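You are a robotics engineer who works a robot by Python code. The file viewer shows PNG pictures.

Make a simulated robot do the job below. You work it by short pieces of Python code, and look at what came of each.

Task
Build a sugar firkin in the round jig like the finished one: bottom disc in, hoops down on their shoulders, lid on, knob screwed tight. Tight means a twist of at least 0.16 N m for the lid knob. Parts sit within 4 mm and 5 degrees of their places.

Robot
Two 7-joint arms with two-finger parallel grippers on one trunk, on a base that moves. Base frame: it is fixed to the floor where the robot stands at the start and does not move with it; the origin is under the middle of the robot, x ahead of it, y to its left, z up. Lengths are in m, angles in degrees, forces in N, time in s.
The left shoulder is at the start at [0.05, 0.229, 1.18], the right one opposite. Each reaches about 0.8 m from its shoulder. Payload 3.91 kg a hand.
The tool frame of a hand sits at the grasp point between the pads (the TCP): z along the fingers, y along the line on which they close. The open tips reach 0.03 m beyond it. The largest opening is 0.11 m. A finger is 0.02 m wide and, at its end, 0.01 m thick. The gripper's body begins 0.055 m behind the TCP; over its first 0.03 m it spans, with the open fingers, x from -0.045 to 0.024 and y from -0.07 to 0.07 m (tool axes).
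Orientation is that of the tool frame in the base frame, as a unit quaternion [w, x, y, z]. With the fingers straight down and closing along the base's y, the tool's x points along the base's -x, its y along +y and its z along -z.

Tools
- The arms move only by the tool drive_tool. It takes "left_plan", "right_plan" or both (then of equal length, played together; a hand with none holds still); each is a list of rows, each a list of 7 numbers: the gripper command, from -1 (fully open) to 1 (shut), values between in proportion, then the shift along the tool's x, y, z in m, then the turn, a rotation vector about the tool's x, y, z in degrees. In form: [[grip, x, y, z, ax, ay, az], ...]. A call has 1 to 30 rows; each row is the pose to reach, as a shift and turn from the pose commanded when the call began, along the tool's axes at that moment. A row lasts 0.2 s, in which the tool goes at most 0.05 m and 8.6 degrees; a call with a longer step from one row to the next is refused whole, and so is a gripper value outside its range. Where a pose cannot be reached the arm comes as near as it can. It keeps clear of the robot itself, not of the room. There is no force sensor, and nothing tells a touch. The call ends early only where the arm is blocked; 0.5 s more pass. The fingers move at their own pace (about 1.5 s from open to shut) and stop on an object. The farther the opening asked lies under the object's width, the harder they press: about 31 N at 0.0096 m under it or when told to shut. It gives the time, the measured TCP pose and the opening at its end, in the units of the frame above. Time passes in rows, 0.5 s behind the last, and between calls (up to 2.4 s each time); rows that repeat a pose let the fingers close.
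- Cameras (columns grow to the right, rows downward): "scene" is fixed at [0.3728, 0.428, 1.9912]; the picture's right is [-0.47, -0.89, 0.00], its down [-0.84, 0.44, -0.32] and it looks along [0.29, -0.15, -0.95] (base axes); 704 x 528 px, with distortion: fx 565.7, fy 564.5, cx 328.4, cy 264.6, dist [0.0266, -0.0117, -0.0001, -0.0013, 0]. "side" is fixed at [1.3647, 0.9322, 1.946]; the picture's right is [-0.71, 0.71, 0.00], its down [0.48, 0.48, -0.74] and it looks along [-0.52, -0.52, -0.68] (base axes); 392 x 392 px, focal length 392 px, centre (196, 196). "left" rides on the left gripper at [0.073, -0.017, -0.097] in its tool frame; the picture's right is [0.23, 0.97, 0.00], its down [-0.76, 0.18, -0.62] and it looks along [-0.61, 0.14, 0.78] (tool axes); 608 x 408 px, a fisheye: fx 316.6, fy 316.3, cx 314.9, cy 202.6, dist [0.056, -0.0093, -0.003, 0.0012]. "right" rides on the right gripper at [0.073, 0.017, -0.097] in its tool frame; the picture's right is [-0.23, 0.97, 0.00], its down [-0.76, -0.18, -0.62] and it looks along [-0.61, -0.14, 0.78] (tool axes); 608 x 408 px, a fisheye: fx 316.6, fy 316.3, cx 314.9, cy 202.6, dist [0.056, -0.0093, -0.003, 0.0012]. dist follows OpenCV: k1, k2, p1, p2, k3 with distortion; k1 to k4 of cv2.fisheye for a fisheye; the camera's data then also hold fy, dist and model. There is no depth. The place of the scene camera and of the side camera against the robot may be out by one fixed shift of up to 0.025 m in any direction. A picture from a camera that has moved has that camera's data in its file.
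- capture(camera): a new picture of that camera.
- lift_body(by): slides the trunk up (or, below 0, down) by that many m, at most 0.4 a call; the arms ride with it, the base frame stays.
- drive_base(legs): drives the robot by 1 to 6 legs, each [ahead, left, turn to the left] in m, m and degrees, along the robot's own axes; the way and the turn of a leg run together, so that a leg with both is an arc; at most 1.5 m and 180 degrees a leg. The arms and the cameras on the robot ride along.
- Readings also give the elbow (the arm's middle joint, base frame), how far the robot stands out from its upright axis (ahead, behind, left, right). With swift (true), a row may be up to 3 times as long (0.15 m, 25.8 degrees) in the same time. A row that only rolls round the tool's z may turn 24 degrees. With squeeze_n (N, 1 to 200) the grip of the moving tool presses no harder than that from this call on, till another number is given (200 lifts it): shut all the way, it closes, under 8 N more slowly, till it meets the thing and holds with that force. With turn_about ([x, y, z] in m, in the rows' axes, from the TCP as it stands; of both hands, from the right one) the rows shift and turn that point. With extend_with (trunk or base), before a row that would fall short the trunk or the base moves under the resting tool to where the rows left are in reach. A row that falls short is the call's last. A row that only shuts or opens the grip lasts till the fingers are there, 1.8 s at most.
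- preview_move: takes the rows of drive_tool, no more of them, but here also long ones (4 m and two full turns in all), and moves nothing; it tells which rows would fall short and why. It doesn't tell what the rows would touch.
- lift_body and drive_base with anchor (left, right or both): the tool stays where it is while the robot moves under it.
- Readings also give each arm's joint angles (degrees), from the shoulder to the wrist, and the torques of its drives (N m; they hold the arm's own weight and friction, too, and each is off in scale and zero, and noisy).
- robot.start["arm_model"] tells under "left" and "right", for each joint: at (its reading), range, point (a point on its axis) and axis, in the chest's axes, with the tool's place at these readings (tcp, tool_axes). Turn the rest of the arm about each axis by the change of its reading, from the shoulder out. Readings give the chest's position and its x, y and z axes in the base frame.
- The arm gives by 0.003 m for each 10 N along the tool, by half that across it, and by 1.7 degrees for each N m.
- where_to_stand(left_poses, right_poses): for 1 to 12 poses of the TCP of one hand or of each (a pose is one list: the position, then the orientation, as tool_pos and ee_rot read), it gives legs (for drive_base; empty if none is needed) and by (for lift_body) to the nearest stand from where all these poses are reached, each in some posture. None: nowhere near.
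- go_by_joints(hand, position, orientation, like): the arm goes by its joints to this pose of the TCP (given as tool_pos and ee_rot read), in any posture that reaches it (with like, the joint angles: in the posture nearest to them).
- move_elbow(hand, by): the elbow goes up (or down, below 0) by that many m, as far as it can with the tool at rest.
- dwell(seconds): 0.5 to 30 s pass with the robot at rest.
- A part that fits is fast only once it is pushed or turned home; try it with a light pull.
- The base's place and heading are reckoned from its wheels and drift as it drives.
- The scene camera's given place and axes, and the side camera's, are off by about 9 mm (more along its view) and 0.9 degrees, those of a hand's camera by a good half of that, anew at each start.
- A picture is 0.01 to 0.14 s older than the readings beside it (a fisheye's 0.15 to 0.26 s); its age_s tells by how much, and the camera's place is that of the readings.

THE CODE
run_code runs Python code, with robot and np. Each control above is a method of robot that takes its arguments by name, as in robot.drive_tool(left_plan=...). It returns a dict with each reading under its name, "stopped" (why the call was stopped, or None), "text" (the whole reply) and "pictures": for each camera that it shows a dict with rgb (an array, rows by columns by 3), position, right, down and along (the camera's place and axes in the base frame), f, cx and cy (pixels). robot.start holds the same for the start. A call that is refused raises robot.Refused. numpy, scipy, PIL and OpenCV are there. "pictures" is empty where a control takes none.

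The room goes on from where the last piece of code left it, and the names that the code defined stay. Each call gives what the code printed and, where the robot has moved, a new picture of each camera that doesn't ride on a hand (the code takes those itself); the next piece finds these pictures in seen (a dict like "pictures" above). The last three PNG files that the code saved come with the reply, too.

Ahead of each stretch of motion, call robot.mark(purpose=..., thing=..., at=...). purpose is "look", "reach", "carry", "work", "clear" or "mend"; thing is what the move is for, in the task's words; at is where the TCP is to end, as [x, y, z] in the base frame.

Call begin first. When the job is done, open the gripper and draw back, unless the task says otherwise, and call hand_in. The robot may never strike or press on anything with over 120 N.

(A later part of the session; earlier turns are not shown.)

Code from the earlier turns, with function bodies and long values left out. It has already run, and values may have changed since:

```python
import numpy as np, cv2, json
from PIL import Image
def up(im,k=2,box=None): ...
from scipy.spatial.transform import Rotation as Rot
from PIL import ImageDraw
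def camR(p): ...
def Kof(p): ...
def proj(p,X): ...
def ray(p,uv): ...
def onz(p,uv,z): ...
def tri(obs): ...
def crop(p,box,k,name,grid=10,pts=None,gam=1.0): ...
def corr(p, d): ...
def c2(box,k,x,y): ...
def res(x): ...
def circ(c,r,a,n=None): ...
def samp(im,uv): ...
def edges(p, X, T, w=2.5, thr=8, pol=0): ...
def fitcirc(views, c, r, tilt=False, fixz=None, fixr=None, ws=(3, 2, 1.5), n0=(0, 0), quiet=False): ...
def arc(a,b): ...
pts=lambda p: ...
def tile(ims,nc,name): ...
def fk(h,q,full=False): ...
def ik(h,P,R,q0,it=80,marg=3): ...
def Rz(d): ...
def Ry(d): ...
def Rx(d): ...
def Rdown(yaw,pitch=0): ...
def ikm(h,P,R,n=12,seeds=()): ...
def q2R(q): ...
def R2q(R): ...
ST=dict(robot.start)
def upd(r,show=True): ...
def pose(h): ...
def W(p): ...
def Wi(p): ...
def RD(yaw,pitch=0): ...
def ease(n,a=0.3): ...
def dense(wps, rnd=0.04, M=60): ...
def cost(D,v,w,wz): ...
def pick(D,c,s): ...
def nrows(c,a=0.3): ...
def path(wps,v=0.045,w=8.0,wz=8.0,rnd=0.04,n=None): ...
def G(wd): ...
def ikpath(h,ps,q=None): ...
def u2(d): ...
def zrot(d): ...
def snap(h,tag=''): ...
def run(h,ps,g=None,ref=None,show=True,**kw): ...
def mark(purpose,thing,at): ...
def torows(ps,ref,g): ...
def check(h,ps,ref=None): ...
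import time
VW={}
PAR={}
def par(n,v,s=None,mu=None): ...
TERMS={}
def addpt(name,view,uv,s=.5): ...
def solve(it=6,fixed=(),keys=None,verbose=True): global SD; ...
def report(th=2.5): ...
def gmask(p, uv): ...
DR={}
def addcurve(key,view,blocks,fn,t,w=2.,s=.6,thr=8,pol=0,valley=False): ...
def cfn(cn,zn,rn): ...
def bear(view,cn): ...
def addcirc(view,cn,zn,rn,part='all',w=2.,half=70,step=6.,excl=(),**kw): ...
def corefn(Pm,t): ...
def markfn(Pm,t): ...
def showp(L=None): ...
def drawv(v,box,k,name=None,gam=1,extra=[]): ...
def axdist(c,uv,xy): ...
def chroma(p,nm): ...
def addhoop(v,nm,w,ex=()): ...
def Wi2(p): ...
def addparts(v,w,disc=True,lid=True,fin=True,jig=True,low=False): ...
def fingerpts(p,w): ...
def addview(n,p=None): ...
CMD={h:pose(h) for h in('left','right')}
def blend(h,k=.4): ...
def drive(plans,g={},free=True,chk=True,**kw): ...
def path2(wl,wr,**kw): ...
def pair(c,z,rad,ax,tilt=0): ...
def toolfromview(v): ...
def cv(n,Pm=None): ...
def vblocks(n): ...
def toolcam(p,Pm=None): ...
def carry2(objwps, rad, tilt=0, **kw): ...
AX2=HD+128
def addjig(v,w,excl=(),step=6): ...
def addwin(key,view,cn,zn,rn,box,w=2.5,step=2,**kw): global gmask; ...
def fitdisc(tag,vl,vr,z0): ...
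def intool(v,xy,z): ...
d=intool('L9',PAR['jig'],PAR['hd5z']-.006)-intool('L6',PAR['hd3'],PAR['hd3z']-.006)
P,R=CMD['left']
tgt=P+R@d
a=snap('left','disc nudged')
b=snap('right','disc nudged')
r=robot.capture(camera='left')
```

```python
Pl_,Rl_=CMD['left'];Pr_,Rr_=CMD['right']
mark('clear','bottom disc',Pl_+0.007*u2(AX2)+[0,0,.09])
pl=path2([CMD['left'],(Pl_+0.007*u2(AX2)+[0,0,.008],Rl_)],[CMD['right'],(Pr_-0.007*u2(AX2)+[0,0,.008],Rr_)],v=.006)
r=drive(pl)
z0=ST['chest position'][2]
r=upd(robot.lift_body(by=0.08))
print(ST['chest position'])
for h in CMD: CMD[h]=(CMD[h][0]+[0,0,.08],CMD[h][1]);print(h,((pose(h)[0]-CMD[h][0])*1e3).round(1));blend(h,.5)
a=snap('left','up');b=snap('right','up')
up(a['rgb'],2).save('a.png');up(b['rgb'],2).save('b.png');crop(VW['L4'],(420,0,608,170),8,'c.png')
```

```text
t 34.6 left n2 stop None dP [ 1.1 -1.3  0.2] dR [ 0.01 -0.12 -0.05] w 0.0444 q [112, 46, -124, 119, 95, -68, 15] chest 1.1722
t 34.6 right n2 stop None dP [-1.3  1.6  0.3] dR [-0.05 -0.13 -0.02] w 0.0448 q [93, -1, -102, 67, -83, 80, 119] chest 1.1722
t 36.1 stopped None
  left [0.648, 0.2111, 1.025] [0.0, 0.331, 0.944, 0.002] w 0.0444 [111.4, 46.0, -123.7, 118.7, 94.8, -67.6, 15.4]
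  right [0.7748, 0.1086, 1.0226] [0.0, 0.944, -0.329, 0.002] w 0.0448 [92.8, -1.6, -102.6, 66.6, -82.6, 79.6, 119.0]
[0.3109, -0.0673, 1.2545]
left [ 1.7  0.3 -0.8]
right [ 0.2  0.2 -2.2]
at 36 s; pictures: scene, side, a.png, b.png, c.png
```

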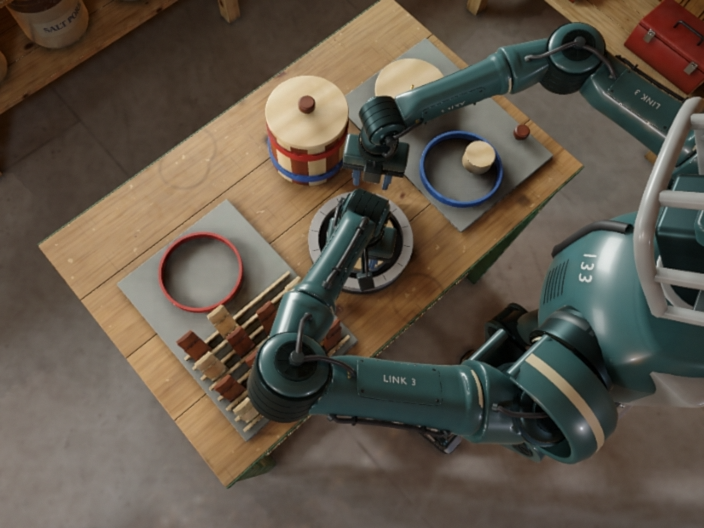

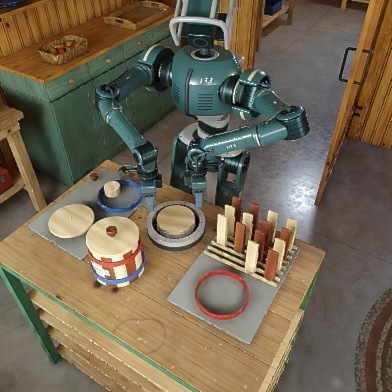

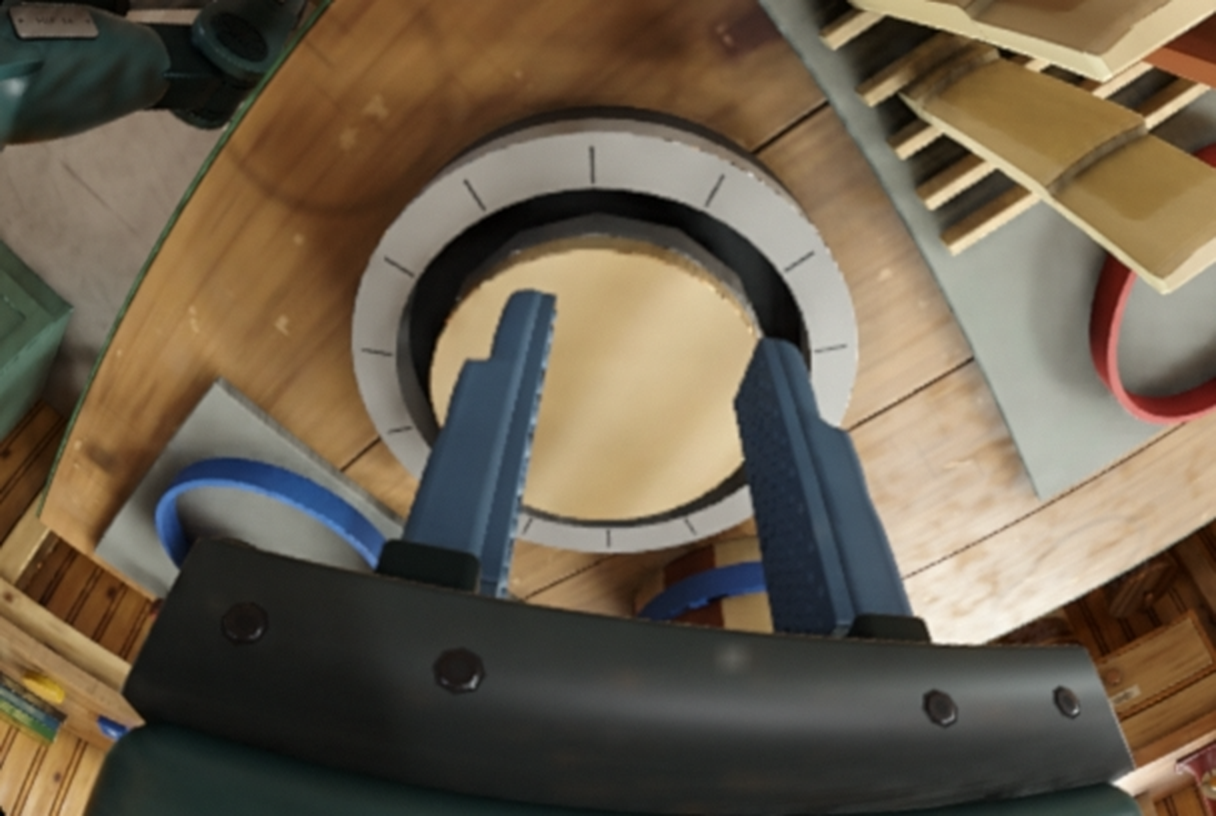

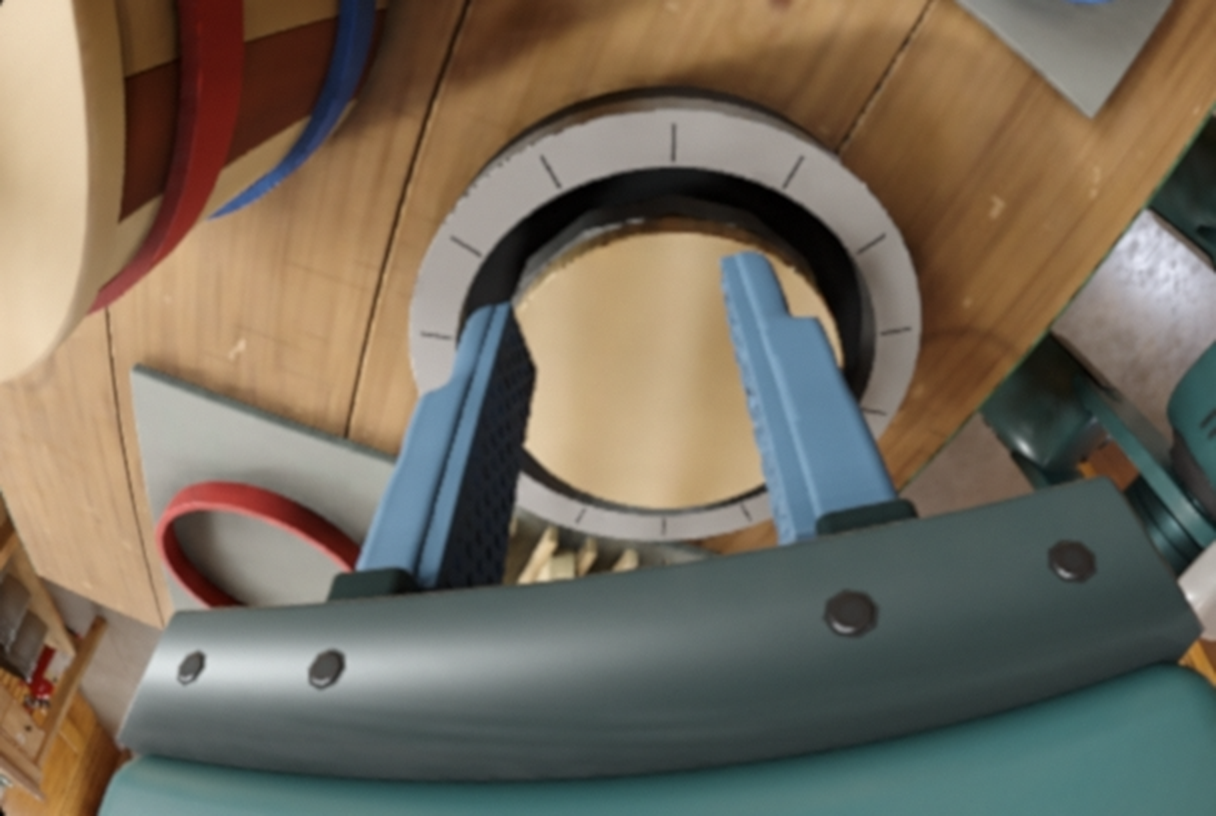

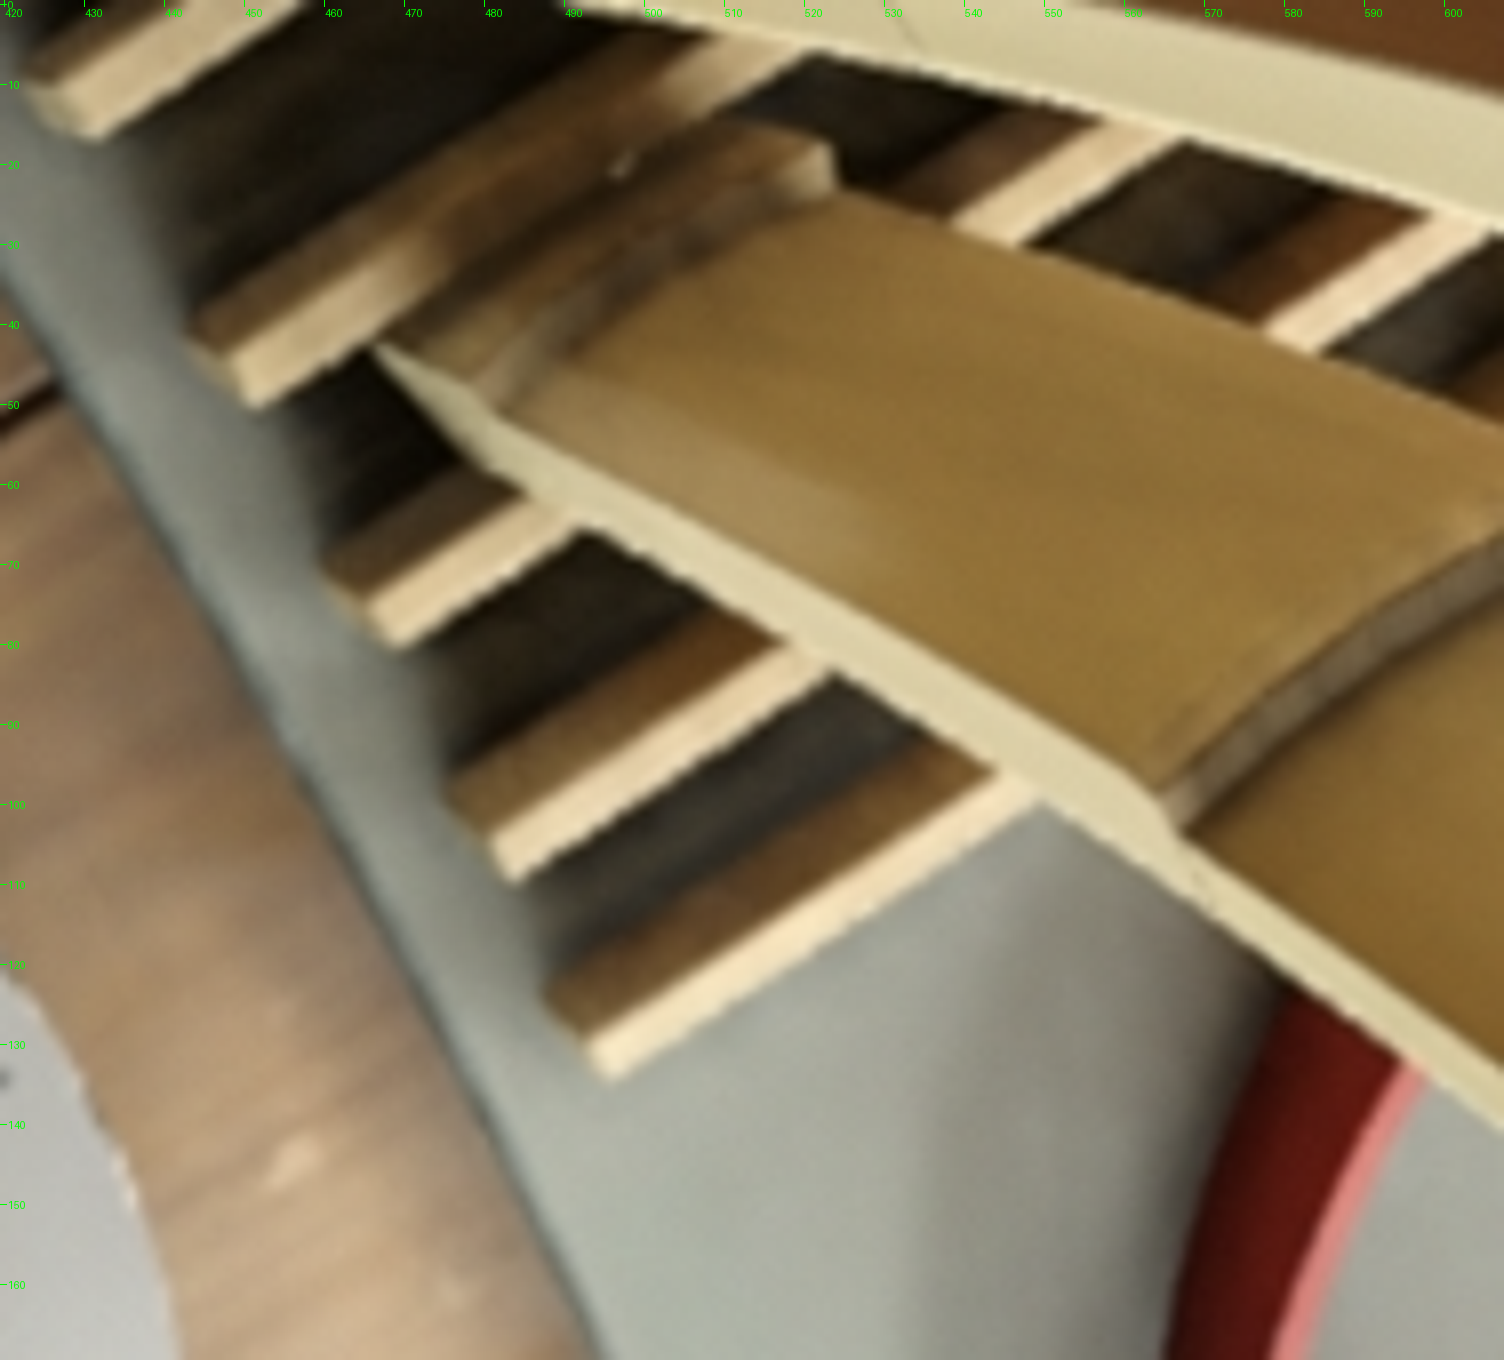

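```python
addview('L12',a);addview('R13',b)
for w in(3,2,1.5):
    for v in('L12','R13'):
        addjig(v,w,excl=[(PAR['jig'],.906,.918,.0705)],step=4);TERMS.pop(('c','core',v),None);DR.pop(('core',v),None)
        addcirc(v,'hd7','hd7z','dr','far',w,half=100,step=4,thr=4)
    addcirc('R13','fin','fz','lr','near',w,half=90,step=4,thr=3)
    solve(3,verbose=False)
print('disc',(PAR['hd7']-PAR['jig'])*1e3);showp(['jig','jz','jph','fin','fz','zm','zs','fing','cam_left','cam_right'])
def unwrap(v,c,r,a0,a1,z0,z1,ka=6,kz=2000,gam=.7):
    aa=np.arange(a0,a1,1/ka);zz=np.arange(z1,z0,-1/kz);Aa,Z=np.meshgrid(np.radians(aa),zz)
    X=np.c_[c[0]+r*np.cos(Aa).ravel(),c[1]+r*np.sin(Aa).ravel(),Z.ravel()];u=proj(cv(v),X).reshape(*Aa.shape,2).astype(np.float32)
    im=cv2.remap(VW[v]['rgb'],u[...,0],u[...,1],cv2.INTER_CUBIC);I=Image.fromarray((255*(im/255.)**gam).astype(np.uint8));D=ImageDraw.Draw(I)
    for k in range(-14,28):
        a_=np.degrees(PAR['jph'][0])+k*360/14
        if a0<a_<a1: x=(a_-a0)*ka;D.line([x,0,x,14],fill=(0,255,0));D.line([x,I.height-14,x,I.height],fill=(0,255,0));D.text((x+3,2),'%d'%(k%14),fill=(0,255,0))
    for z in np.arange(np.ceil(z0*100)/100,z1,.01): y=(z1-z)*kz;D.line([0,y,8,y],fill=(0,255,255));D.text((10,y-5),'%.2f'%z,fill=(0,255,255))
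    return I
tile([unwrap(v,PAR['fin'],.0835,b_-70,b_+70,.85,1.03) for v in('L1','R1','L2','R4','scene0','side0') for b_ in[bear(v,'fin')+180]],2,'a.png')
```

```text
disc [-1.056  -0.1366]
jig [0.7109 0.1604] [0.0002 0.0002]
jz [0.9034] [0.0008]
jph [0.0118] [0.0009]
fin [0.9663 0.1503] [0.0004 0.0004]
fz [1.0182] [0.0009]
zm [0.8652] [0.0009]
zs [1.0173] [0.0009]
fing [0.0095 0.0556 0.0301] [0.0002 0.0002 0.0009]
cam_left [-0.0045 -0.0078  0.0023  0.0013 -0.0048 -0.0037] [0.0003 0.0005 0.0008 0.0016 0.0016 0.0008]
cam_right [ 0.0012 -0.0024  0.0058 -0.0081  0.0041  0.0054] [0.0003 0.0006 0.0007 0.0016 0.0016 0.0007]
at 36 s; pictures: a.png
```

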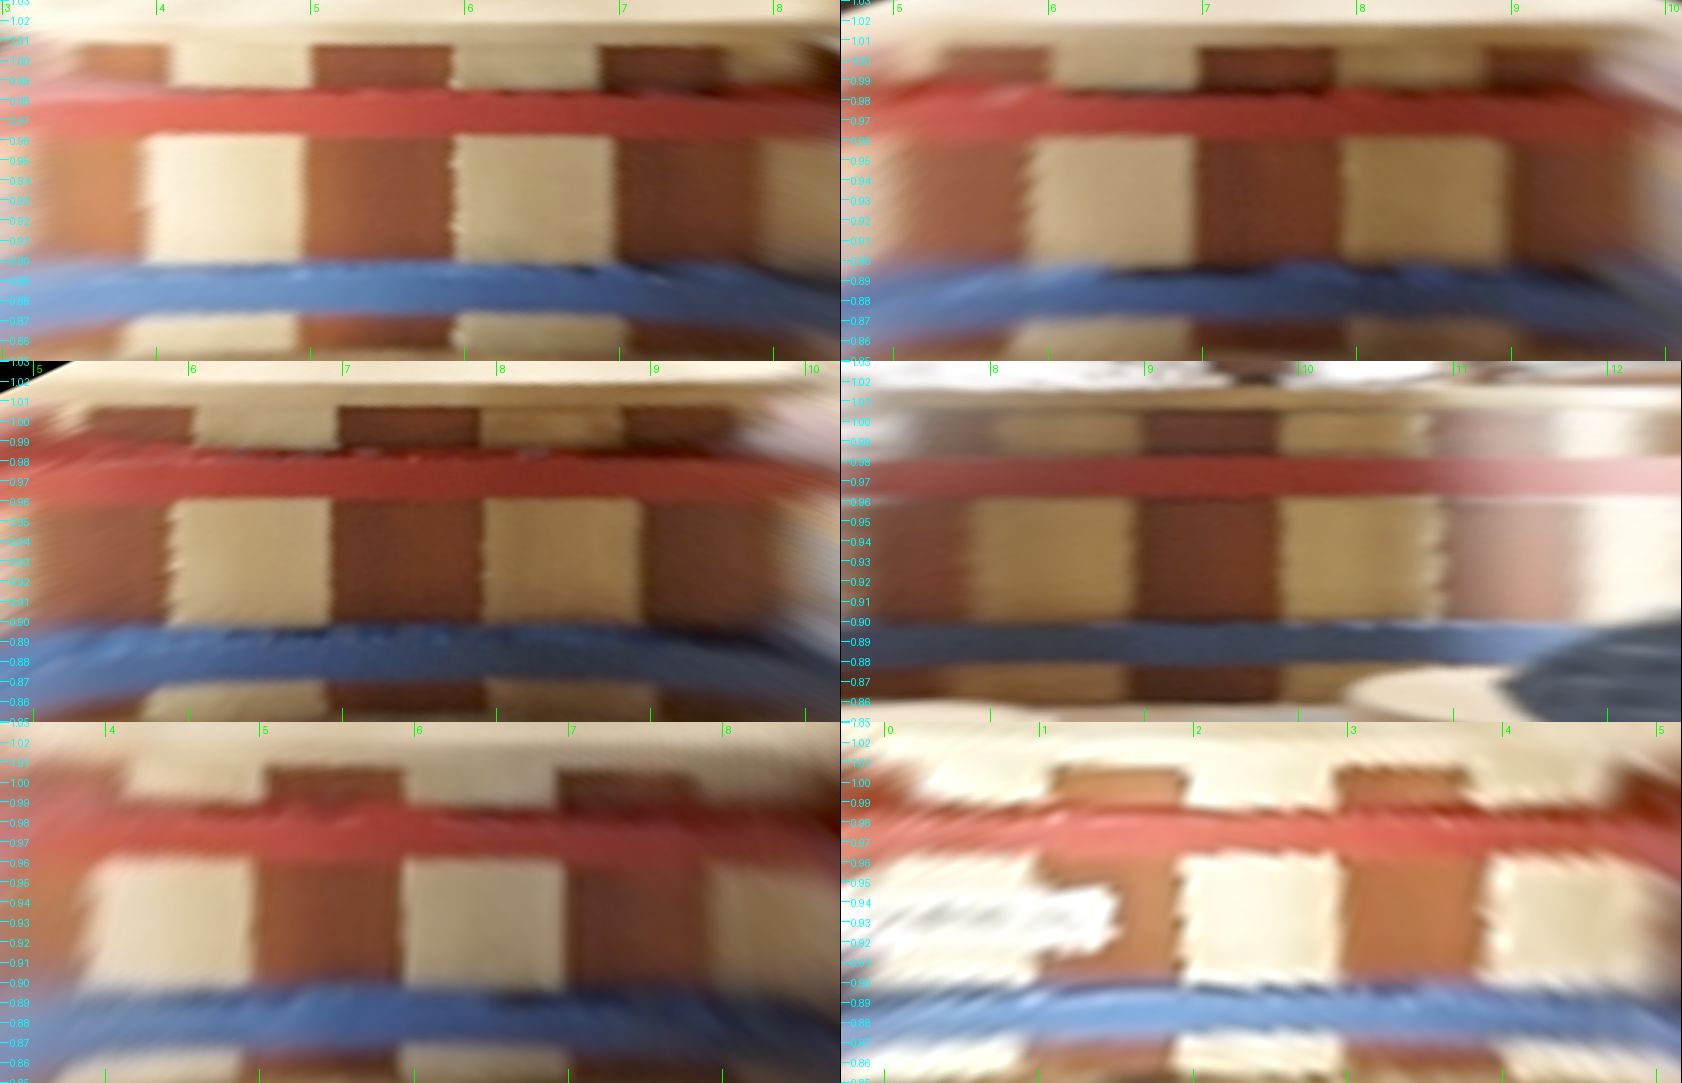

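```python
par('jz',PAR['jz'],[.0005],[.9058])
AL=np.pi/14
par('sg',[.0705,.0775,.0815,.086,.0004,.022,.105,.150],[.001,.003,.003,.003,.001,.004,.004,.004]) # a,R1,R2,R3,halfgap,h1,h2,H
def ssec(g,R,s):
    # outer corner of a section with radius R, side s ; local frame: origin at the inner face's bottom centre, x outward
    th=AL-np.arcsin(g[4]/R);return np.array([R*np.cos(th)-g[0],s*R*np.sin(th)])
def sinn(g,s): return np.array([0,s*(g[0]*np.tan(AL)-g[4]/np.cos(AL))])
def sedges(g):
    E=[];Z=[0,g[5],g[6],g[7]];Rr=[g[3],g[2],g[1]]
    def line(a,b): a=np.array(a);b=np.array(b);return lambda t:a+(b-a)*t[:,None]
    def arc_(R,z): th=AL-np.arcsin(g[4]/R);return lambda t:np.c_[R*np.cos((2*t-1)*th)-g[0],R*np.sin((2*t-1)*th),np.full(len(t),z)]
    for s in(1,-1):
        E.append((line([*sinn(g,s),0],[*sinn(g,s),g[7]]),14))
        for i in range(3): E.append((line([*ssec(g,Rr[i],s),Z[i]],[*ssec(g,Rr[i],s),Z[i+1]]),(3,8,5)[i]))
        E.append((line([*sinn(g,s),g[7]],[*ssec(g,g[1],s),g[7]]),2));E.append((line([*sinn(g,s),0],[*ssec(g,g[3],s),0]),2))
    for z in(0,g[7]): E.append((line([*sinn(g,1),z],[*sinn(g,-1),z]),5))
    for R,z in((g[3],0),(g[3],g[5]),(g[2],g[5]),(g[2],g[6]),(g[1],g[6]),(g[1],g[7])): E.append((arc_(R,z),5))
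    return E
ST_T=np.concatenate([i+(np.arange(n)+.5)/n*.9+.05 for i,(f,n) in enumerate(sedges(PAR['sg']))])
_ec={}
def slocal(g,t):
    key=(g.tobytes(),t.tobytes())
    if key not in _ec:
        if len(_ec)>5000: _ec.clear()
        E=sedges(g);X=np.zeros((len(t),3));k=np.floor(t).astype(int)
        for i in set(k): X[k==i]=E[i][0](t[k==i]-i)
        _ec[key]=X
    return _ec[key]
def sR(x): return Rot.from_rotvec([x[4],x[5],0]).as_matrix()@Rz(np.degrees(x[3]))  # x: xyz, yaw, tilt x, tilt y
def sfn(n): return lambda Pm,t:Pm[n][:3]+slocal(Pm['sg'],t)@sR(Pm[n]).T
def prisms(g):
    out=[];Z=[0,g[5],g[6],g[7]]
    for R,z1 in((g[3],g[5]),(g[2],g[6]),(g[1],g[7])):
        N=[[-1,0,0],[0,0,-1],[0,0,1]];D=[0,0,z1]
        for s in(1,-1): n=np.array([-np.sin(AL),s*np.cos(AL),0]);N.append(n);D.append(n[:2]@sinn(g,s))
        for th in np.linspace(-AL,AL,7): n=np.array([np.cos(th),np.sin(th),0]);N.append(n);D.append(R-g[0]*n[0])
        out.append((np.array(N,float),np.array(D)))
    return out
def hit(N,D,o,X,sh):
    d=X-o;den=d@N.T;num=(D-sh)-o@N.T
    with np.errstate(divide='ignore',invalid='ignore'): t=num/den
    t0=np.where(den<0,t,-np.inf).max(1);t1=np.where(den>0,t,np.inf).min(1);return (t0<t1)&(t0<1)&(t1>0)
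def cylp(c,r,z0,z1,n=28):
    th=np.arange(n)*2*np.pi/n;N=np.r_[np.c_[np.cos(th),np.sin(th),0*th],[[0,0,1],[0,0,-1]]];return N,np.r_[N[:n,:2]@c+r,z1,-z0]
def hidden(o,X,staves,own=None,solids=()):
    h=np.zeros(len(X),bool);PR=prisms(PAR['sg'])
    for n in staves:
        x=PAR[n];R=sR(x);ol=(o-x[:3])@R;Xl=(X-x[:3])@R
        for N,D in PR: h|=hit(N,D,ol,Xl,.0003 if n==own else -.0015)
    for N,D in solids: h|=hit(N,D,o,X,0)
    return h
def addstave(v,n,staves,w=2.,zmin=0,solids=(),thr=6,s=.6,key=None,extra=None):
    X=sfn(n)(PAR,ST_T);k=~hidden(cv(v)['position'],X,staves,n,solids)&(X[:,2]>zmin)
    if extra is not None: k&=extra(X)
    if k.sum()<3: return 0
    return addcurve(key or n,v,[n,'sg'],sfn(n),ST_T[k],w,s=s,thr=thr)
RK=['00','01','02','03','10','11','12','13','20','21','22','23','32','33'];COL=dict(zip(RK,'DDLLLLDDLDDLLD'))
d=np.mean([PAR['p_s%d3'%i][:2]-PAR['p_s%d0'%i][:2] for i in range(3)],0);TY=np.degrees(np.arctan2(d[1],d[0]))-90;print('table yaw',TY)
for k in RK:
    par('r'+k,np.r_[PAR['p_s'+k][:2]+.0035*u2(TY)[:2],PAR['zs'][0]-.150,np.radians(TY+180),0,0],[.01,.01,.01,.05,.02,.02])
RN=['r'+k for k in RK]
sv={'L4':['r20','r10'],'L12':['r20','r10'],'L1':['r20','r21','r22','r23','r32','r33','r12','r13'],'R1':['r20','r10','r11','r21'],'left0':RN[:7]+['r20','r21','r22','r32'],'scene0':RN,'side0':RN}
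def drawst(v,names,box,k,name=None,gam=.8):
    pts=[]
    for n in names:
        t=np.concatenate([i+np.linspace(0,.999,12) for i in range(20)]);X=sfn(n)(PAR,t);pts.append((proj(cv(v),X[~hidden(cv(v)['position'],X,names,n)]),(255,0,255)))
    return crop(VW[v],box,k,name,grid=20,gam=gam,pts=pts+[DR[n,v] for n in names if (n,v) in DR])
drawst('L12',RN,(400,0,608,170),7,'a.png');drawst('L1',RN,(170,0,480,170),5,'b.png')
```

```text
table yaw 14.20303152171816
at 36 s; pictures: a.png, b.png
```

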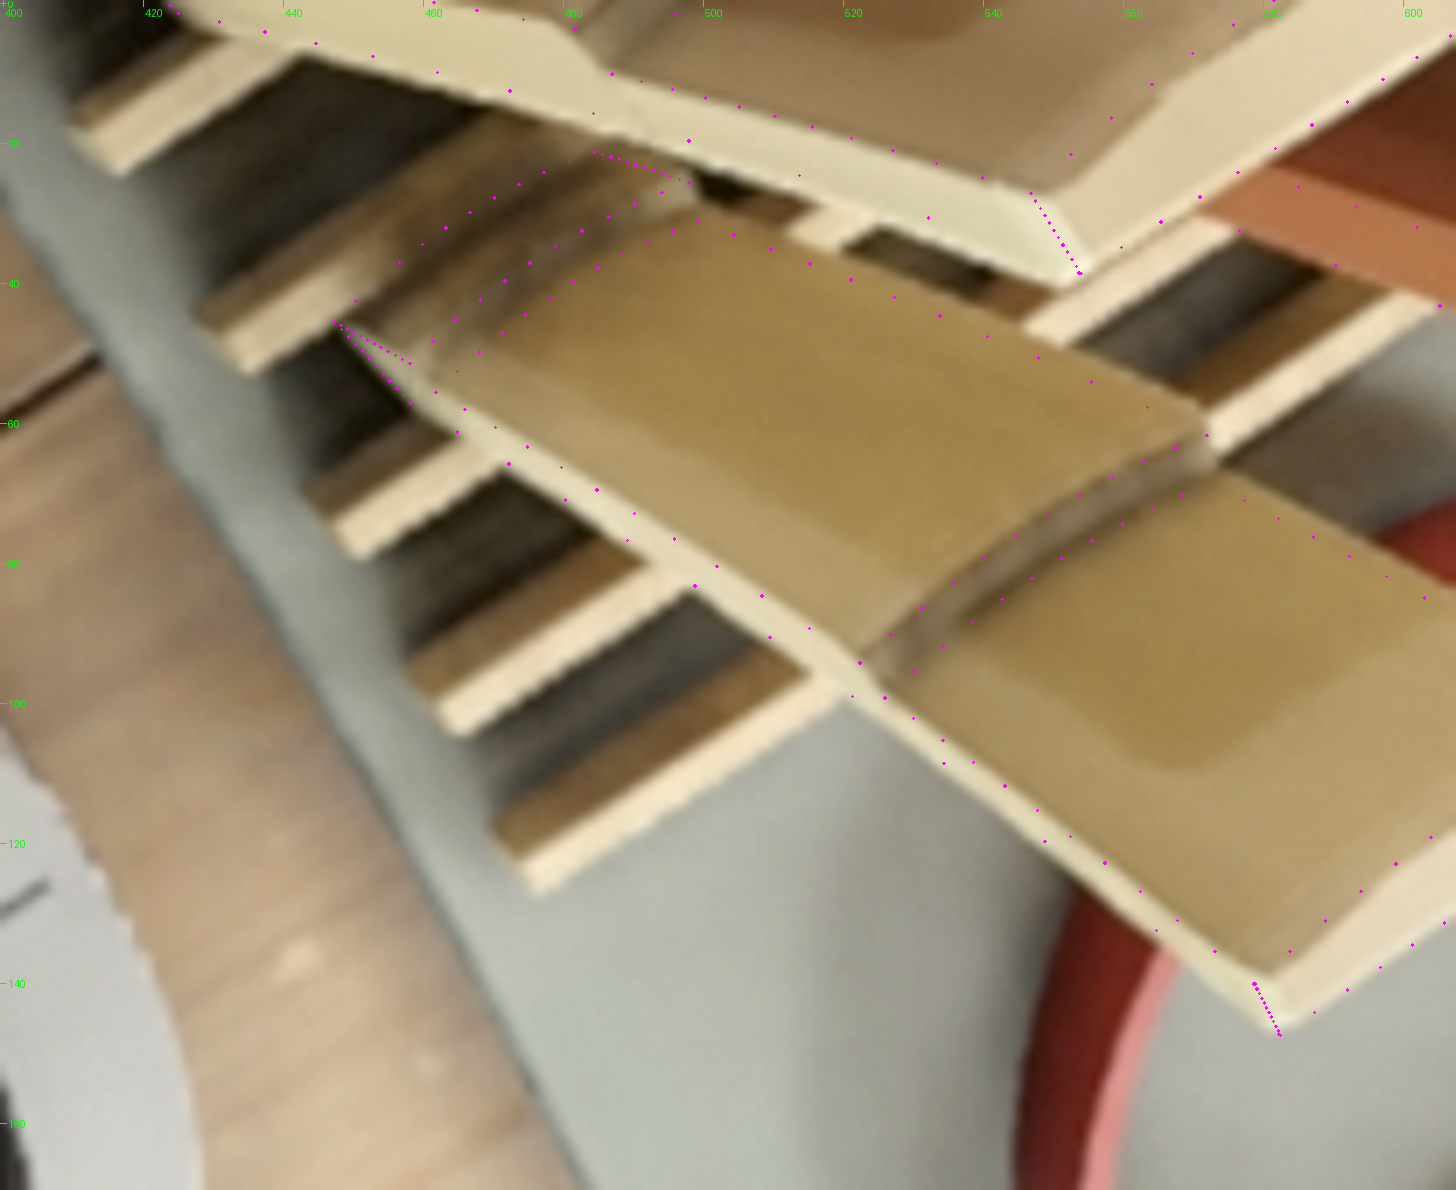

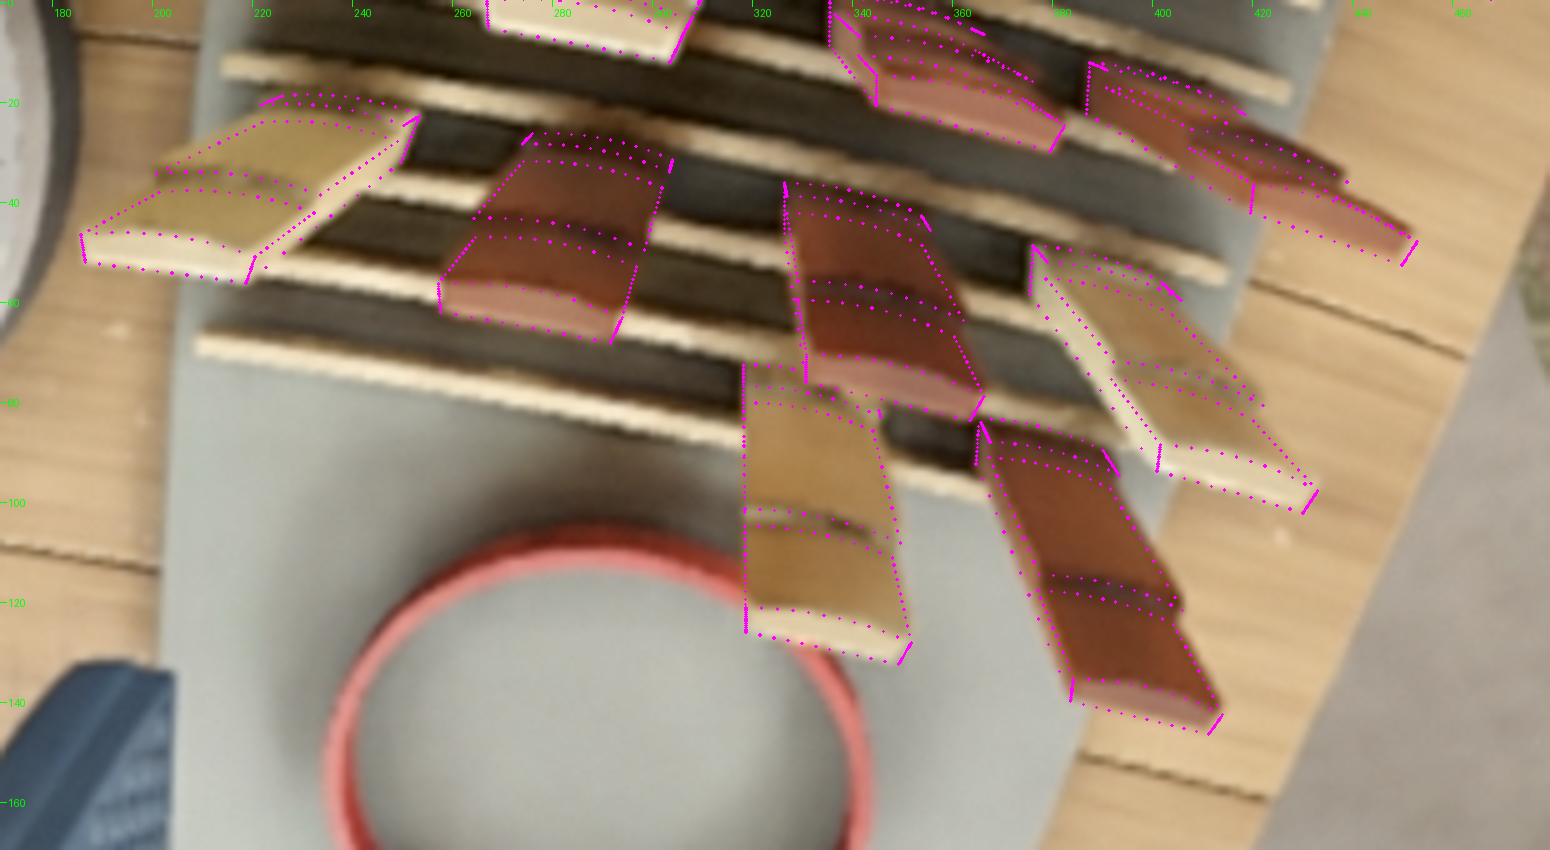

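```python
for k in list(TERMS):
    if (k[0]=='p' and k[1][0]=='s' and 'spot' not in k[1]) or (k[0]=='z' and k[1].startswith('p_s')): del TERMS[k]
par('zb',[.867])
for n in RN: TERMS['z',n]=(None,[n,'zb'],lambda c,Pm,n=n:np.r_[(Pm[n][2]-Pm['zb'][0])/.0002,Pm[n][4:]/.003,(Pm[n][3]-np.radians(TY+180))/.02])
t0=time.time()
for w in(2.5,2,1.5):
    for v,L in sv.items():
        for n in L: addstave(v,n,RN,w if v[0] in'LR' else min(w,1.5),zmin=.882,s=.6 if v[0] in'LR' else 1.)
    solve(2)
print(time.time()-t0);showp(['sg','zb','zm','jz','jig','fing','cam_left','cam_right'])
for n in RN: print(n,Wi(PAR[n][:3]),np.degrees(PAR[n][3:]).round(1))
drawst('L12',RN,(400,0,608,170),7,'a.png')
```

```text
iters 2 n 6019 med 0.32 rms 0.77
iters 2 n 6076 med 0.31 rms 0.63
iters 2 n 6061 med 0.3 rms 0.57
31.450667142868042
sg [0.0711 0.0794 0.0845 0.0889 0.0003 0.0243 0.1066 0.15  ] [0.0008 0.0008 0.0008 0.0008 0.0002 0.0018 0.0018 0.0018]
zb [0.8693] [0.0018]
zm [0.8669] [0.0006]
jz [0.9051] [0.0004]
jig [0.7109 0.1604] [0.0002 0.0002]
fing [0.0095 0.0557 0.0285] [0.0002 0.0002 0.0006]
cam_left [-0.0044 -0.0069  0.0007  0.0013 -0.0042 -0.0033] [0.0002 0.0003 0.0005 0.0015 0.0016 0.0008]
cam_right [ 0.0013 -0.0014  0.0046 -0.0083  0.0035  0.0057] [0.0002 0.0003 0.0005 0.0015 0.0016 0.0007]
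r00 [0.3316 0.3154 0.8693] [194.6   0.    0.1]
r01 [0.3309 0.3834 0.8693] [193.5  -0.    0.1]
r02 [0.3304 0.451  0.8693] [194.7   0.1   0.1]
r03 [0.3298 0.519  0.8693] [194.3   0.    0. ]
r10 [0.3842 0.3154 0.8692] [195.1  -0.1  -0.1]
r11 [0.3834 0.3838 0.8693] [194.4  -0.    0.1]
r12 [0.3833 0.4509 0.8693] [191.7  -0.   -0.1]
r13 [0.381  0.5194 0.8693] [194.7  -0.1   0.1]
r20 [0.4363 0.316  0.8695] [194.4  -0.1  -0. ]
r21 [0.4355 0.3841 0.8693] [193.9   0.1   0. ]
r22 [0.4341 0.4523 0.8693] [194.1  -0.    0.2]
r23 [0.434  0.5204 0.8693] [194.3  -0.1   0. ]
r32 [0.4866 0.453  0.8693] [194.4   0.1   0.1]
r33 [0.486  0.521  0.8692] [194.1   0.   -0. ]
at 36 s; pictures: a.png
```

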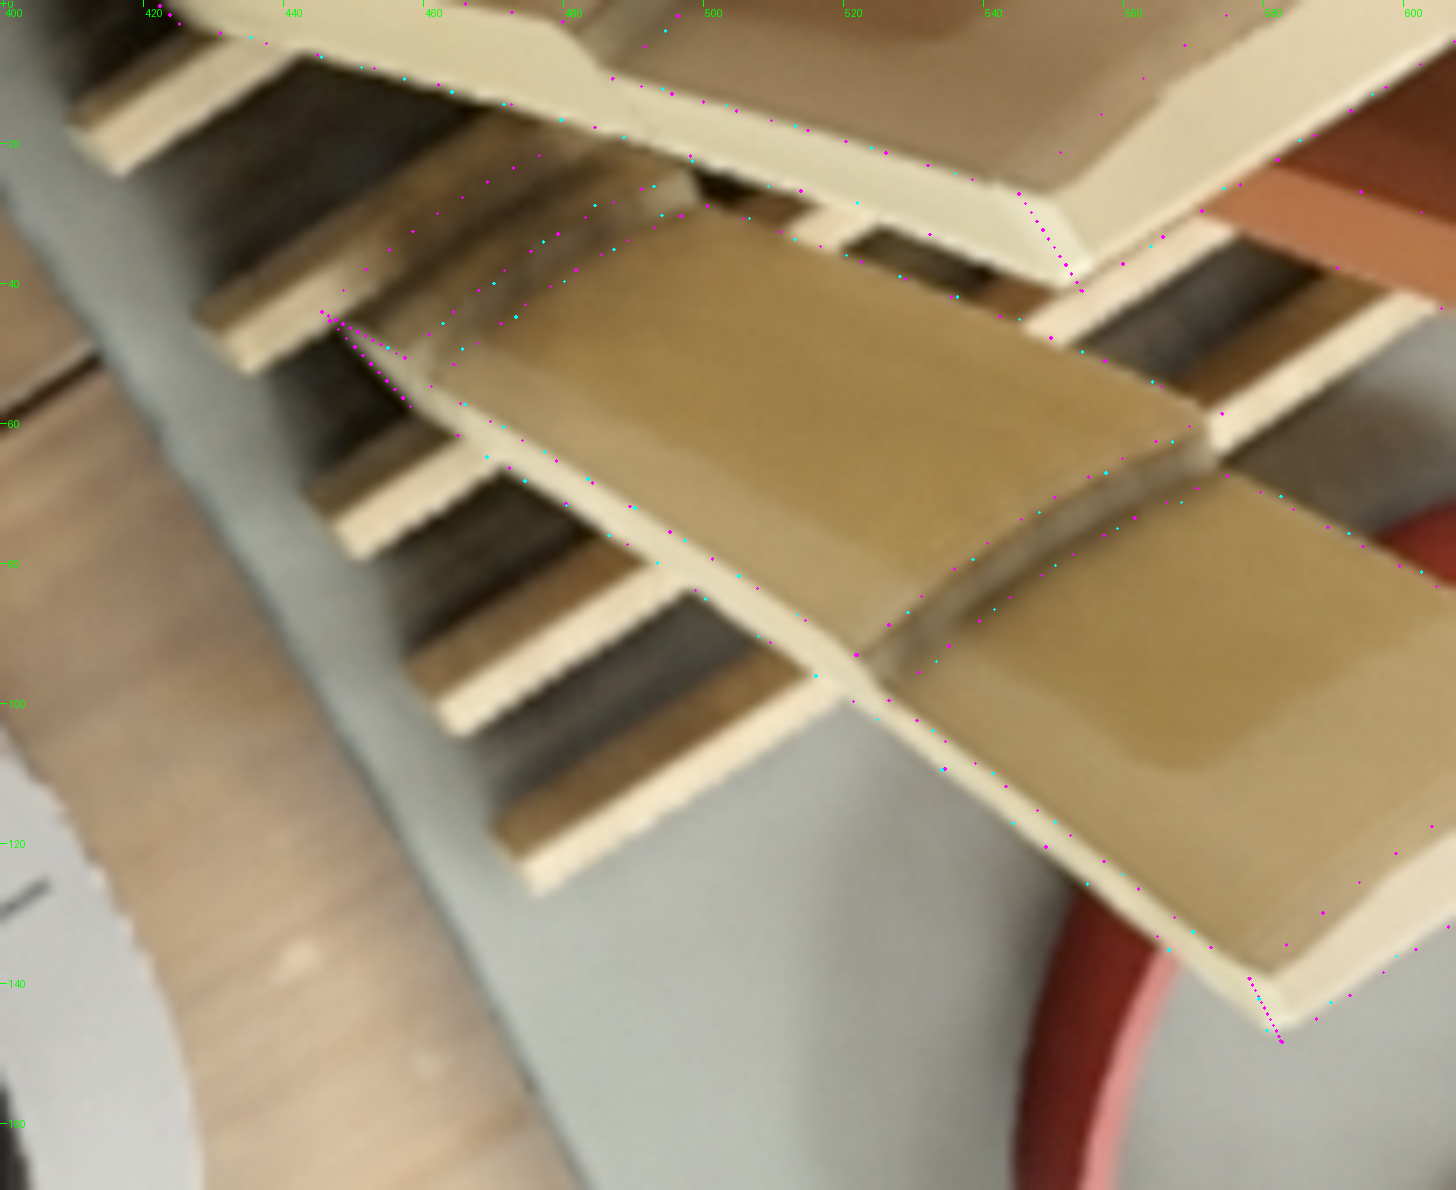

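```python
def slot(k): return np.degrees(PAR['jph'][0])+(k+.5)*360/14
TH=.0075
def grasp_pose(n,side,dz=0.):
    # side +1: camera on the stave's clockwise side (B); -1: A
    x=PAR[n];ph=np.degrees(x[3]);ph=TY+180 if n[0]=='r' else ph
    P=x[:3]+sR(x)@[TH/2,0,PAR['sg'][7]-.005];return P+[0,0,dz],Rdown(ph+90*side)
Pg,Rg=grasp_pose('r20',1)
Pr=W([0.44,-0.125,1.045]);Rr=RD(90,33)
wl=[CMD['left'],(CMD['left'][0]+[0.005,0.01,.055],CMD['left'][1]),(Pg+[0,0,.06],Rg)]
wr=[CMD['right'],(W([0.46,-0.02,1.05]),RD(112,10)),(Pr,Rr)]
pl=path2(wl,wr,v=.04,rnd=.03);print(len(pl['left']),ikpath('right',pl['right'])[-1].round(0),ikpath('left',pl['left'])[-1].round(0))
mark('reach','light stave',Pg)
r=drive(pl,{'left':G(.028),'right':-1})
```

```text
9 [ 86.  53. -94. 108. -73.  58. 137.   0.] [ 117.   62. -122.  108.  100.  -79.  -48.    0.]
t 38.4 left n9 stop None dP [-0.1 -1.  -0.6] dR [-0.16 -0.02 -0.14] w 0.0274 q [117, 62, -121, 108, 100, -80, -48] chest 1.2536
t 38.4 right n9 stop None dP [ 2.  -1.4  0.2] dR [0.17 0.1  0.14] w 0.1096 q [86, 53, -93, 107, -72, 58, 137] chest 1.2536
at 38 s; pictures: scene, side
```

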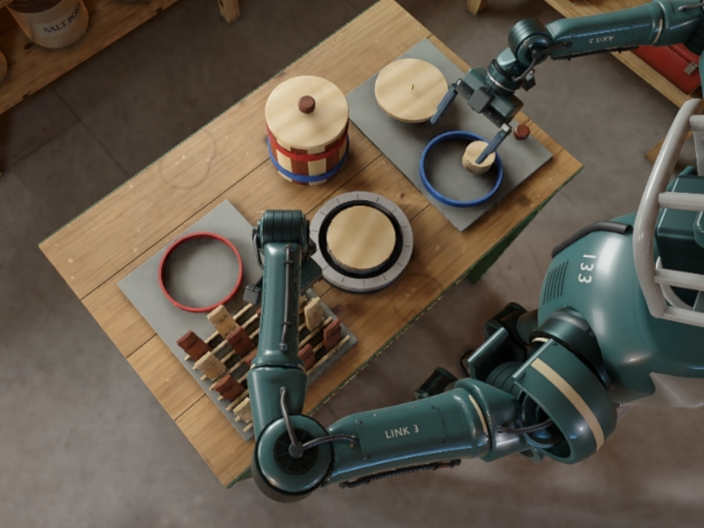

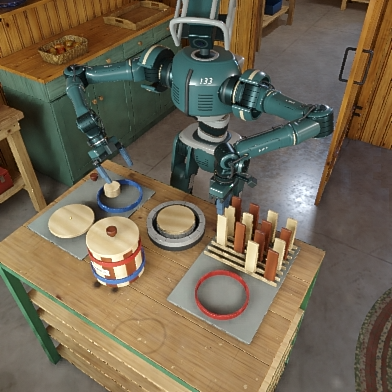

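```python
a=snap('left','pre r20');b=snap('right','park');addview('L13',a);addview('R14',b)
drawst('L13',RN,(0,0,608,330),3,'a.png');drawst('R14',RN,(0,0,608,330),3,'b.png')
```

```text
at 38 s; pictures: a.png, b.png
```

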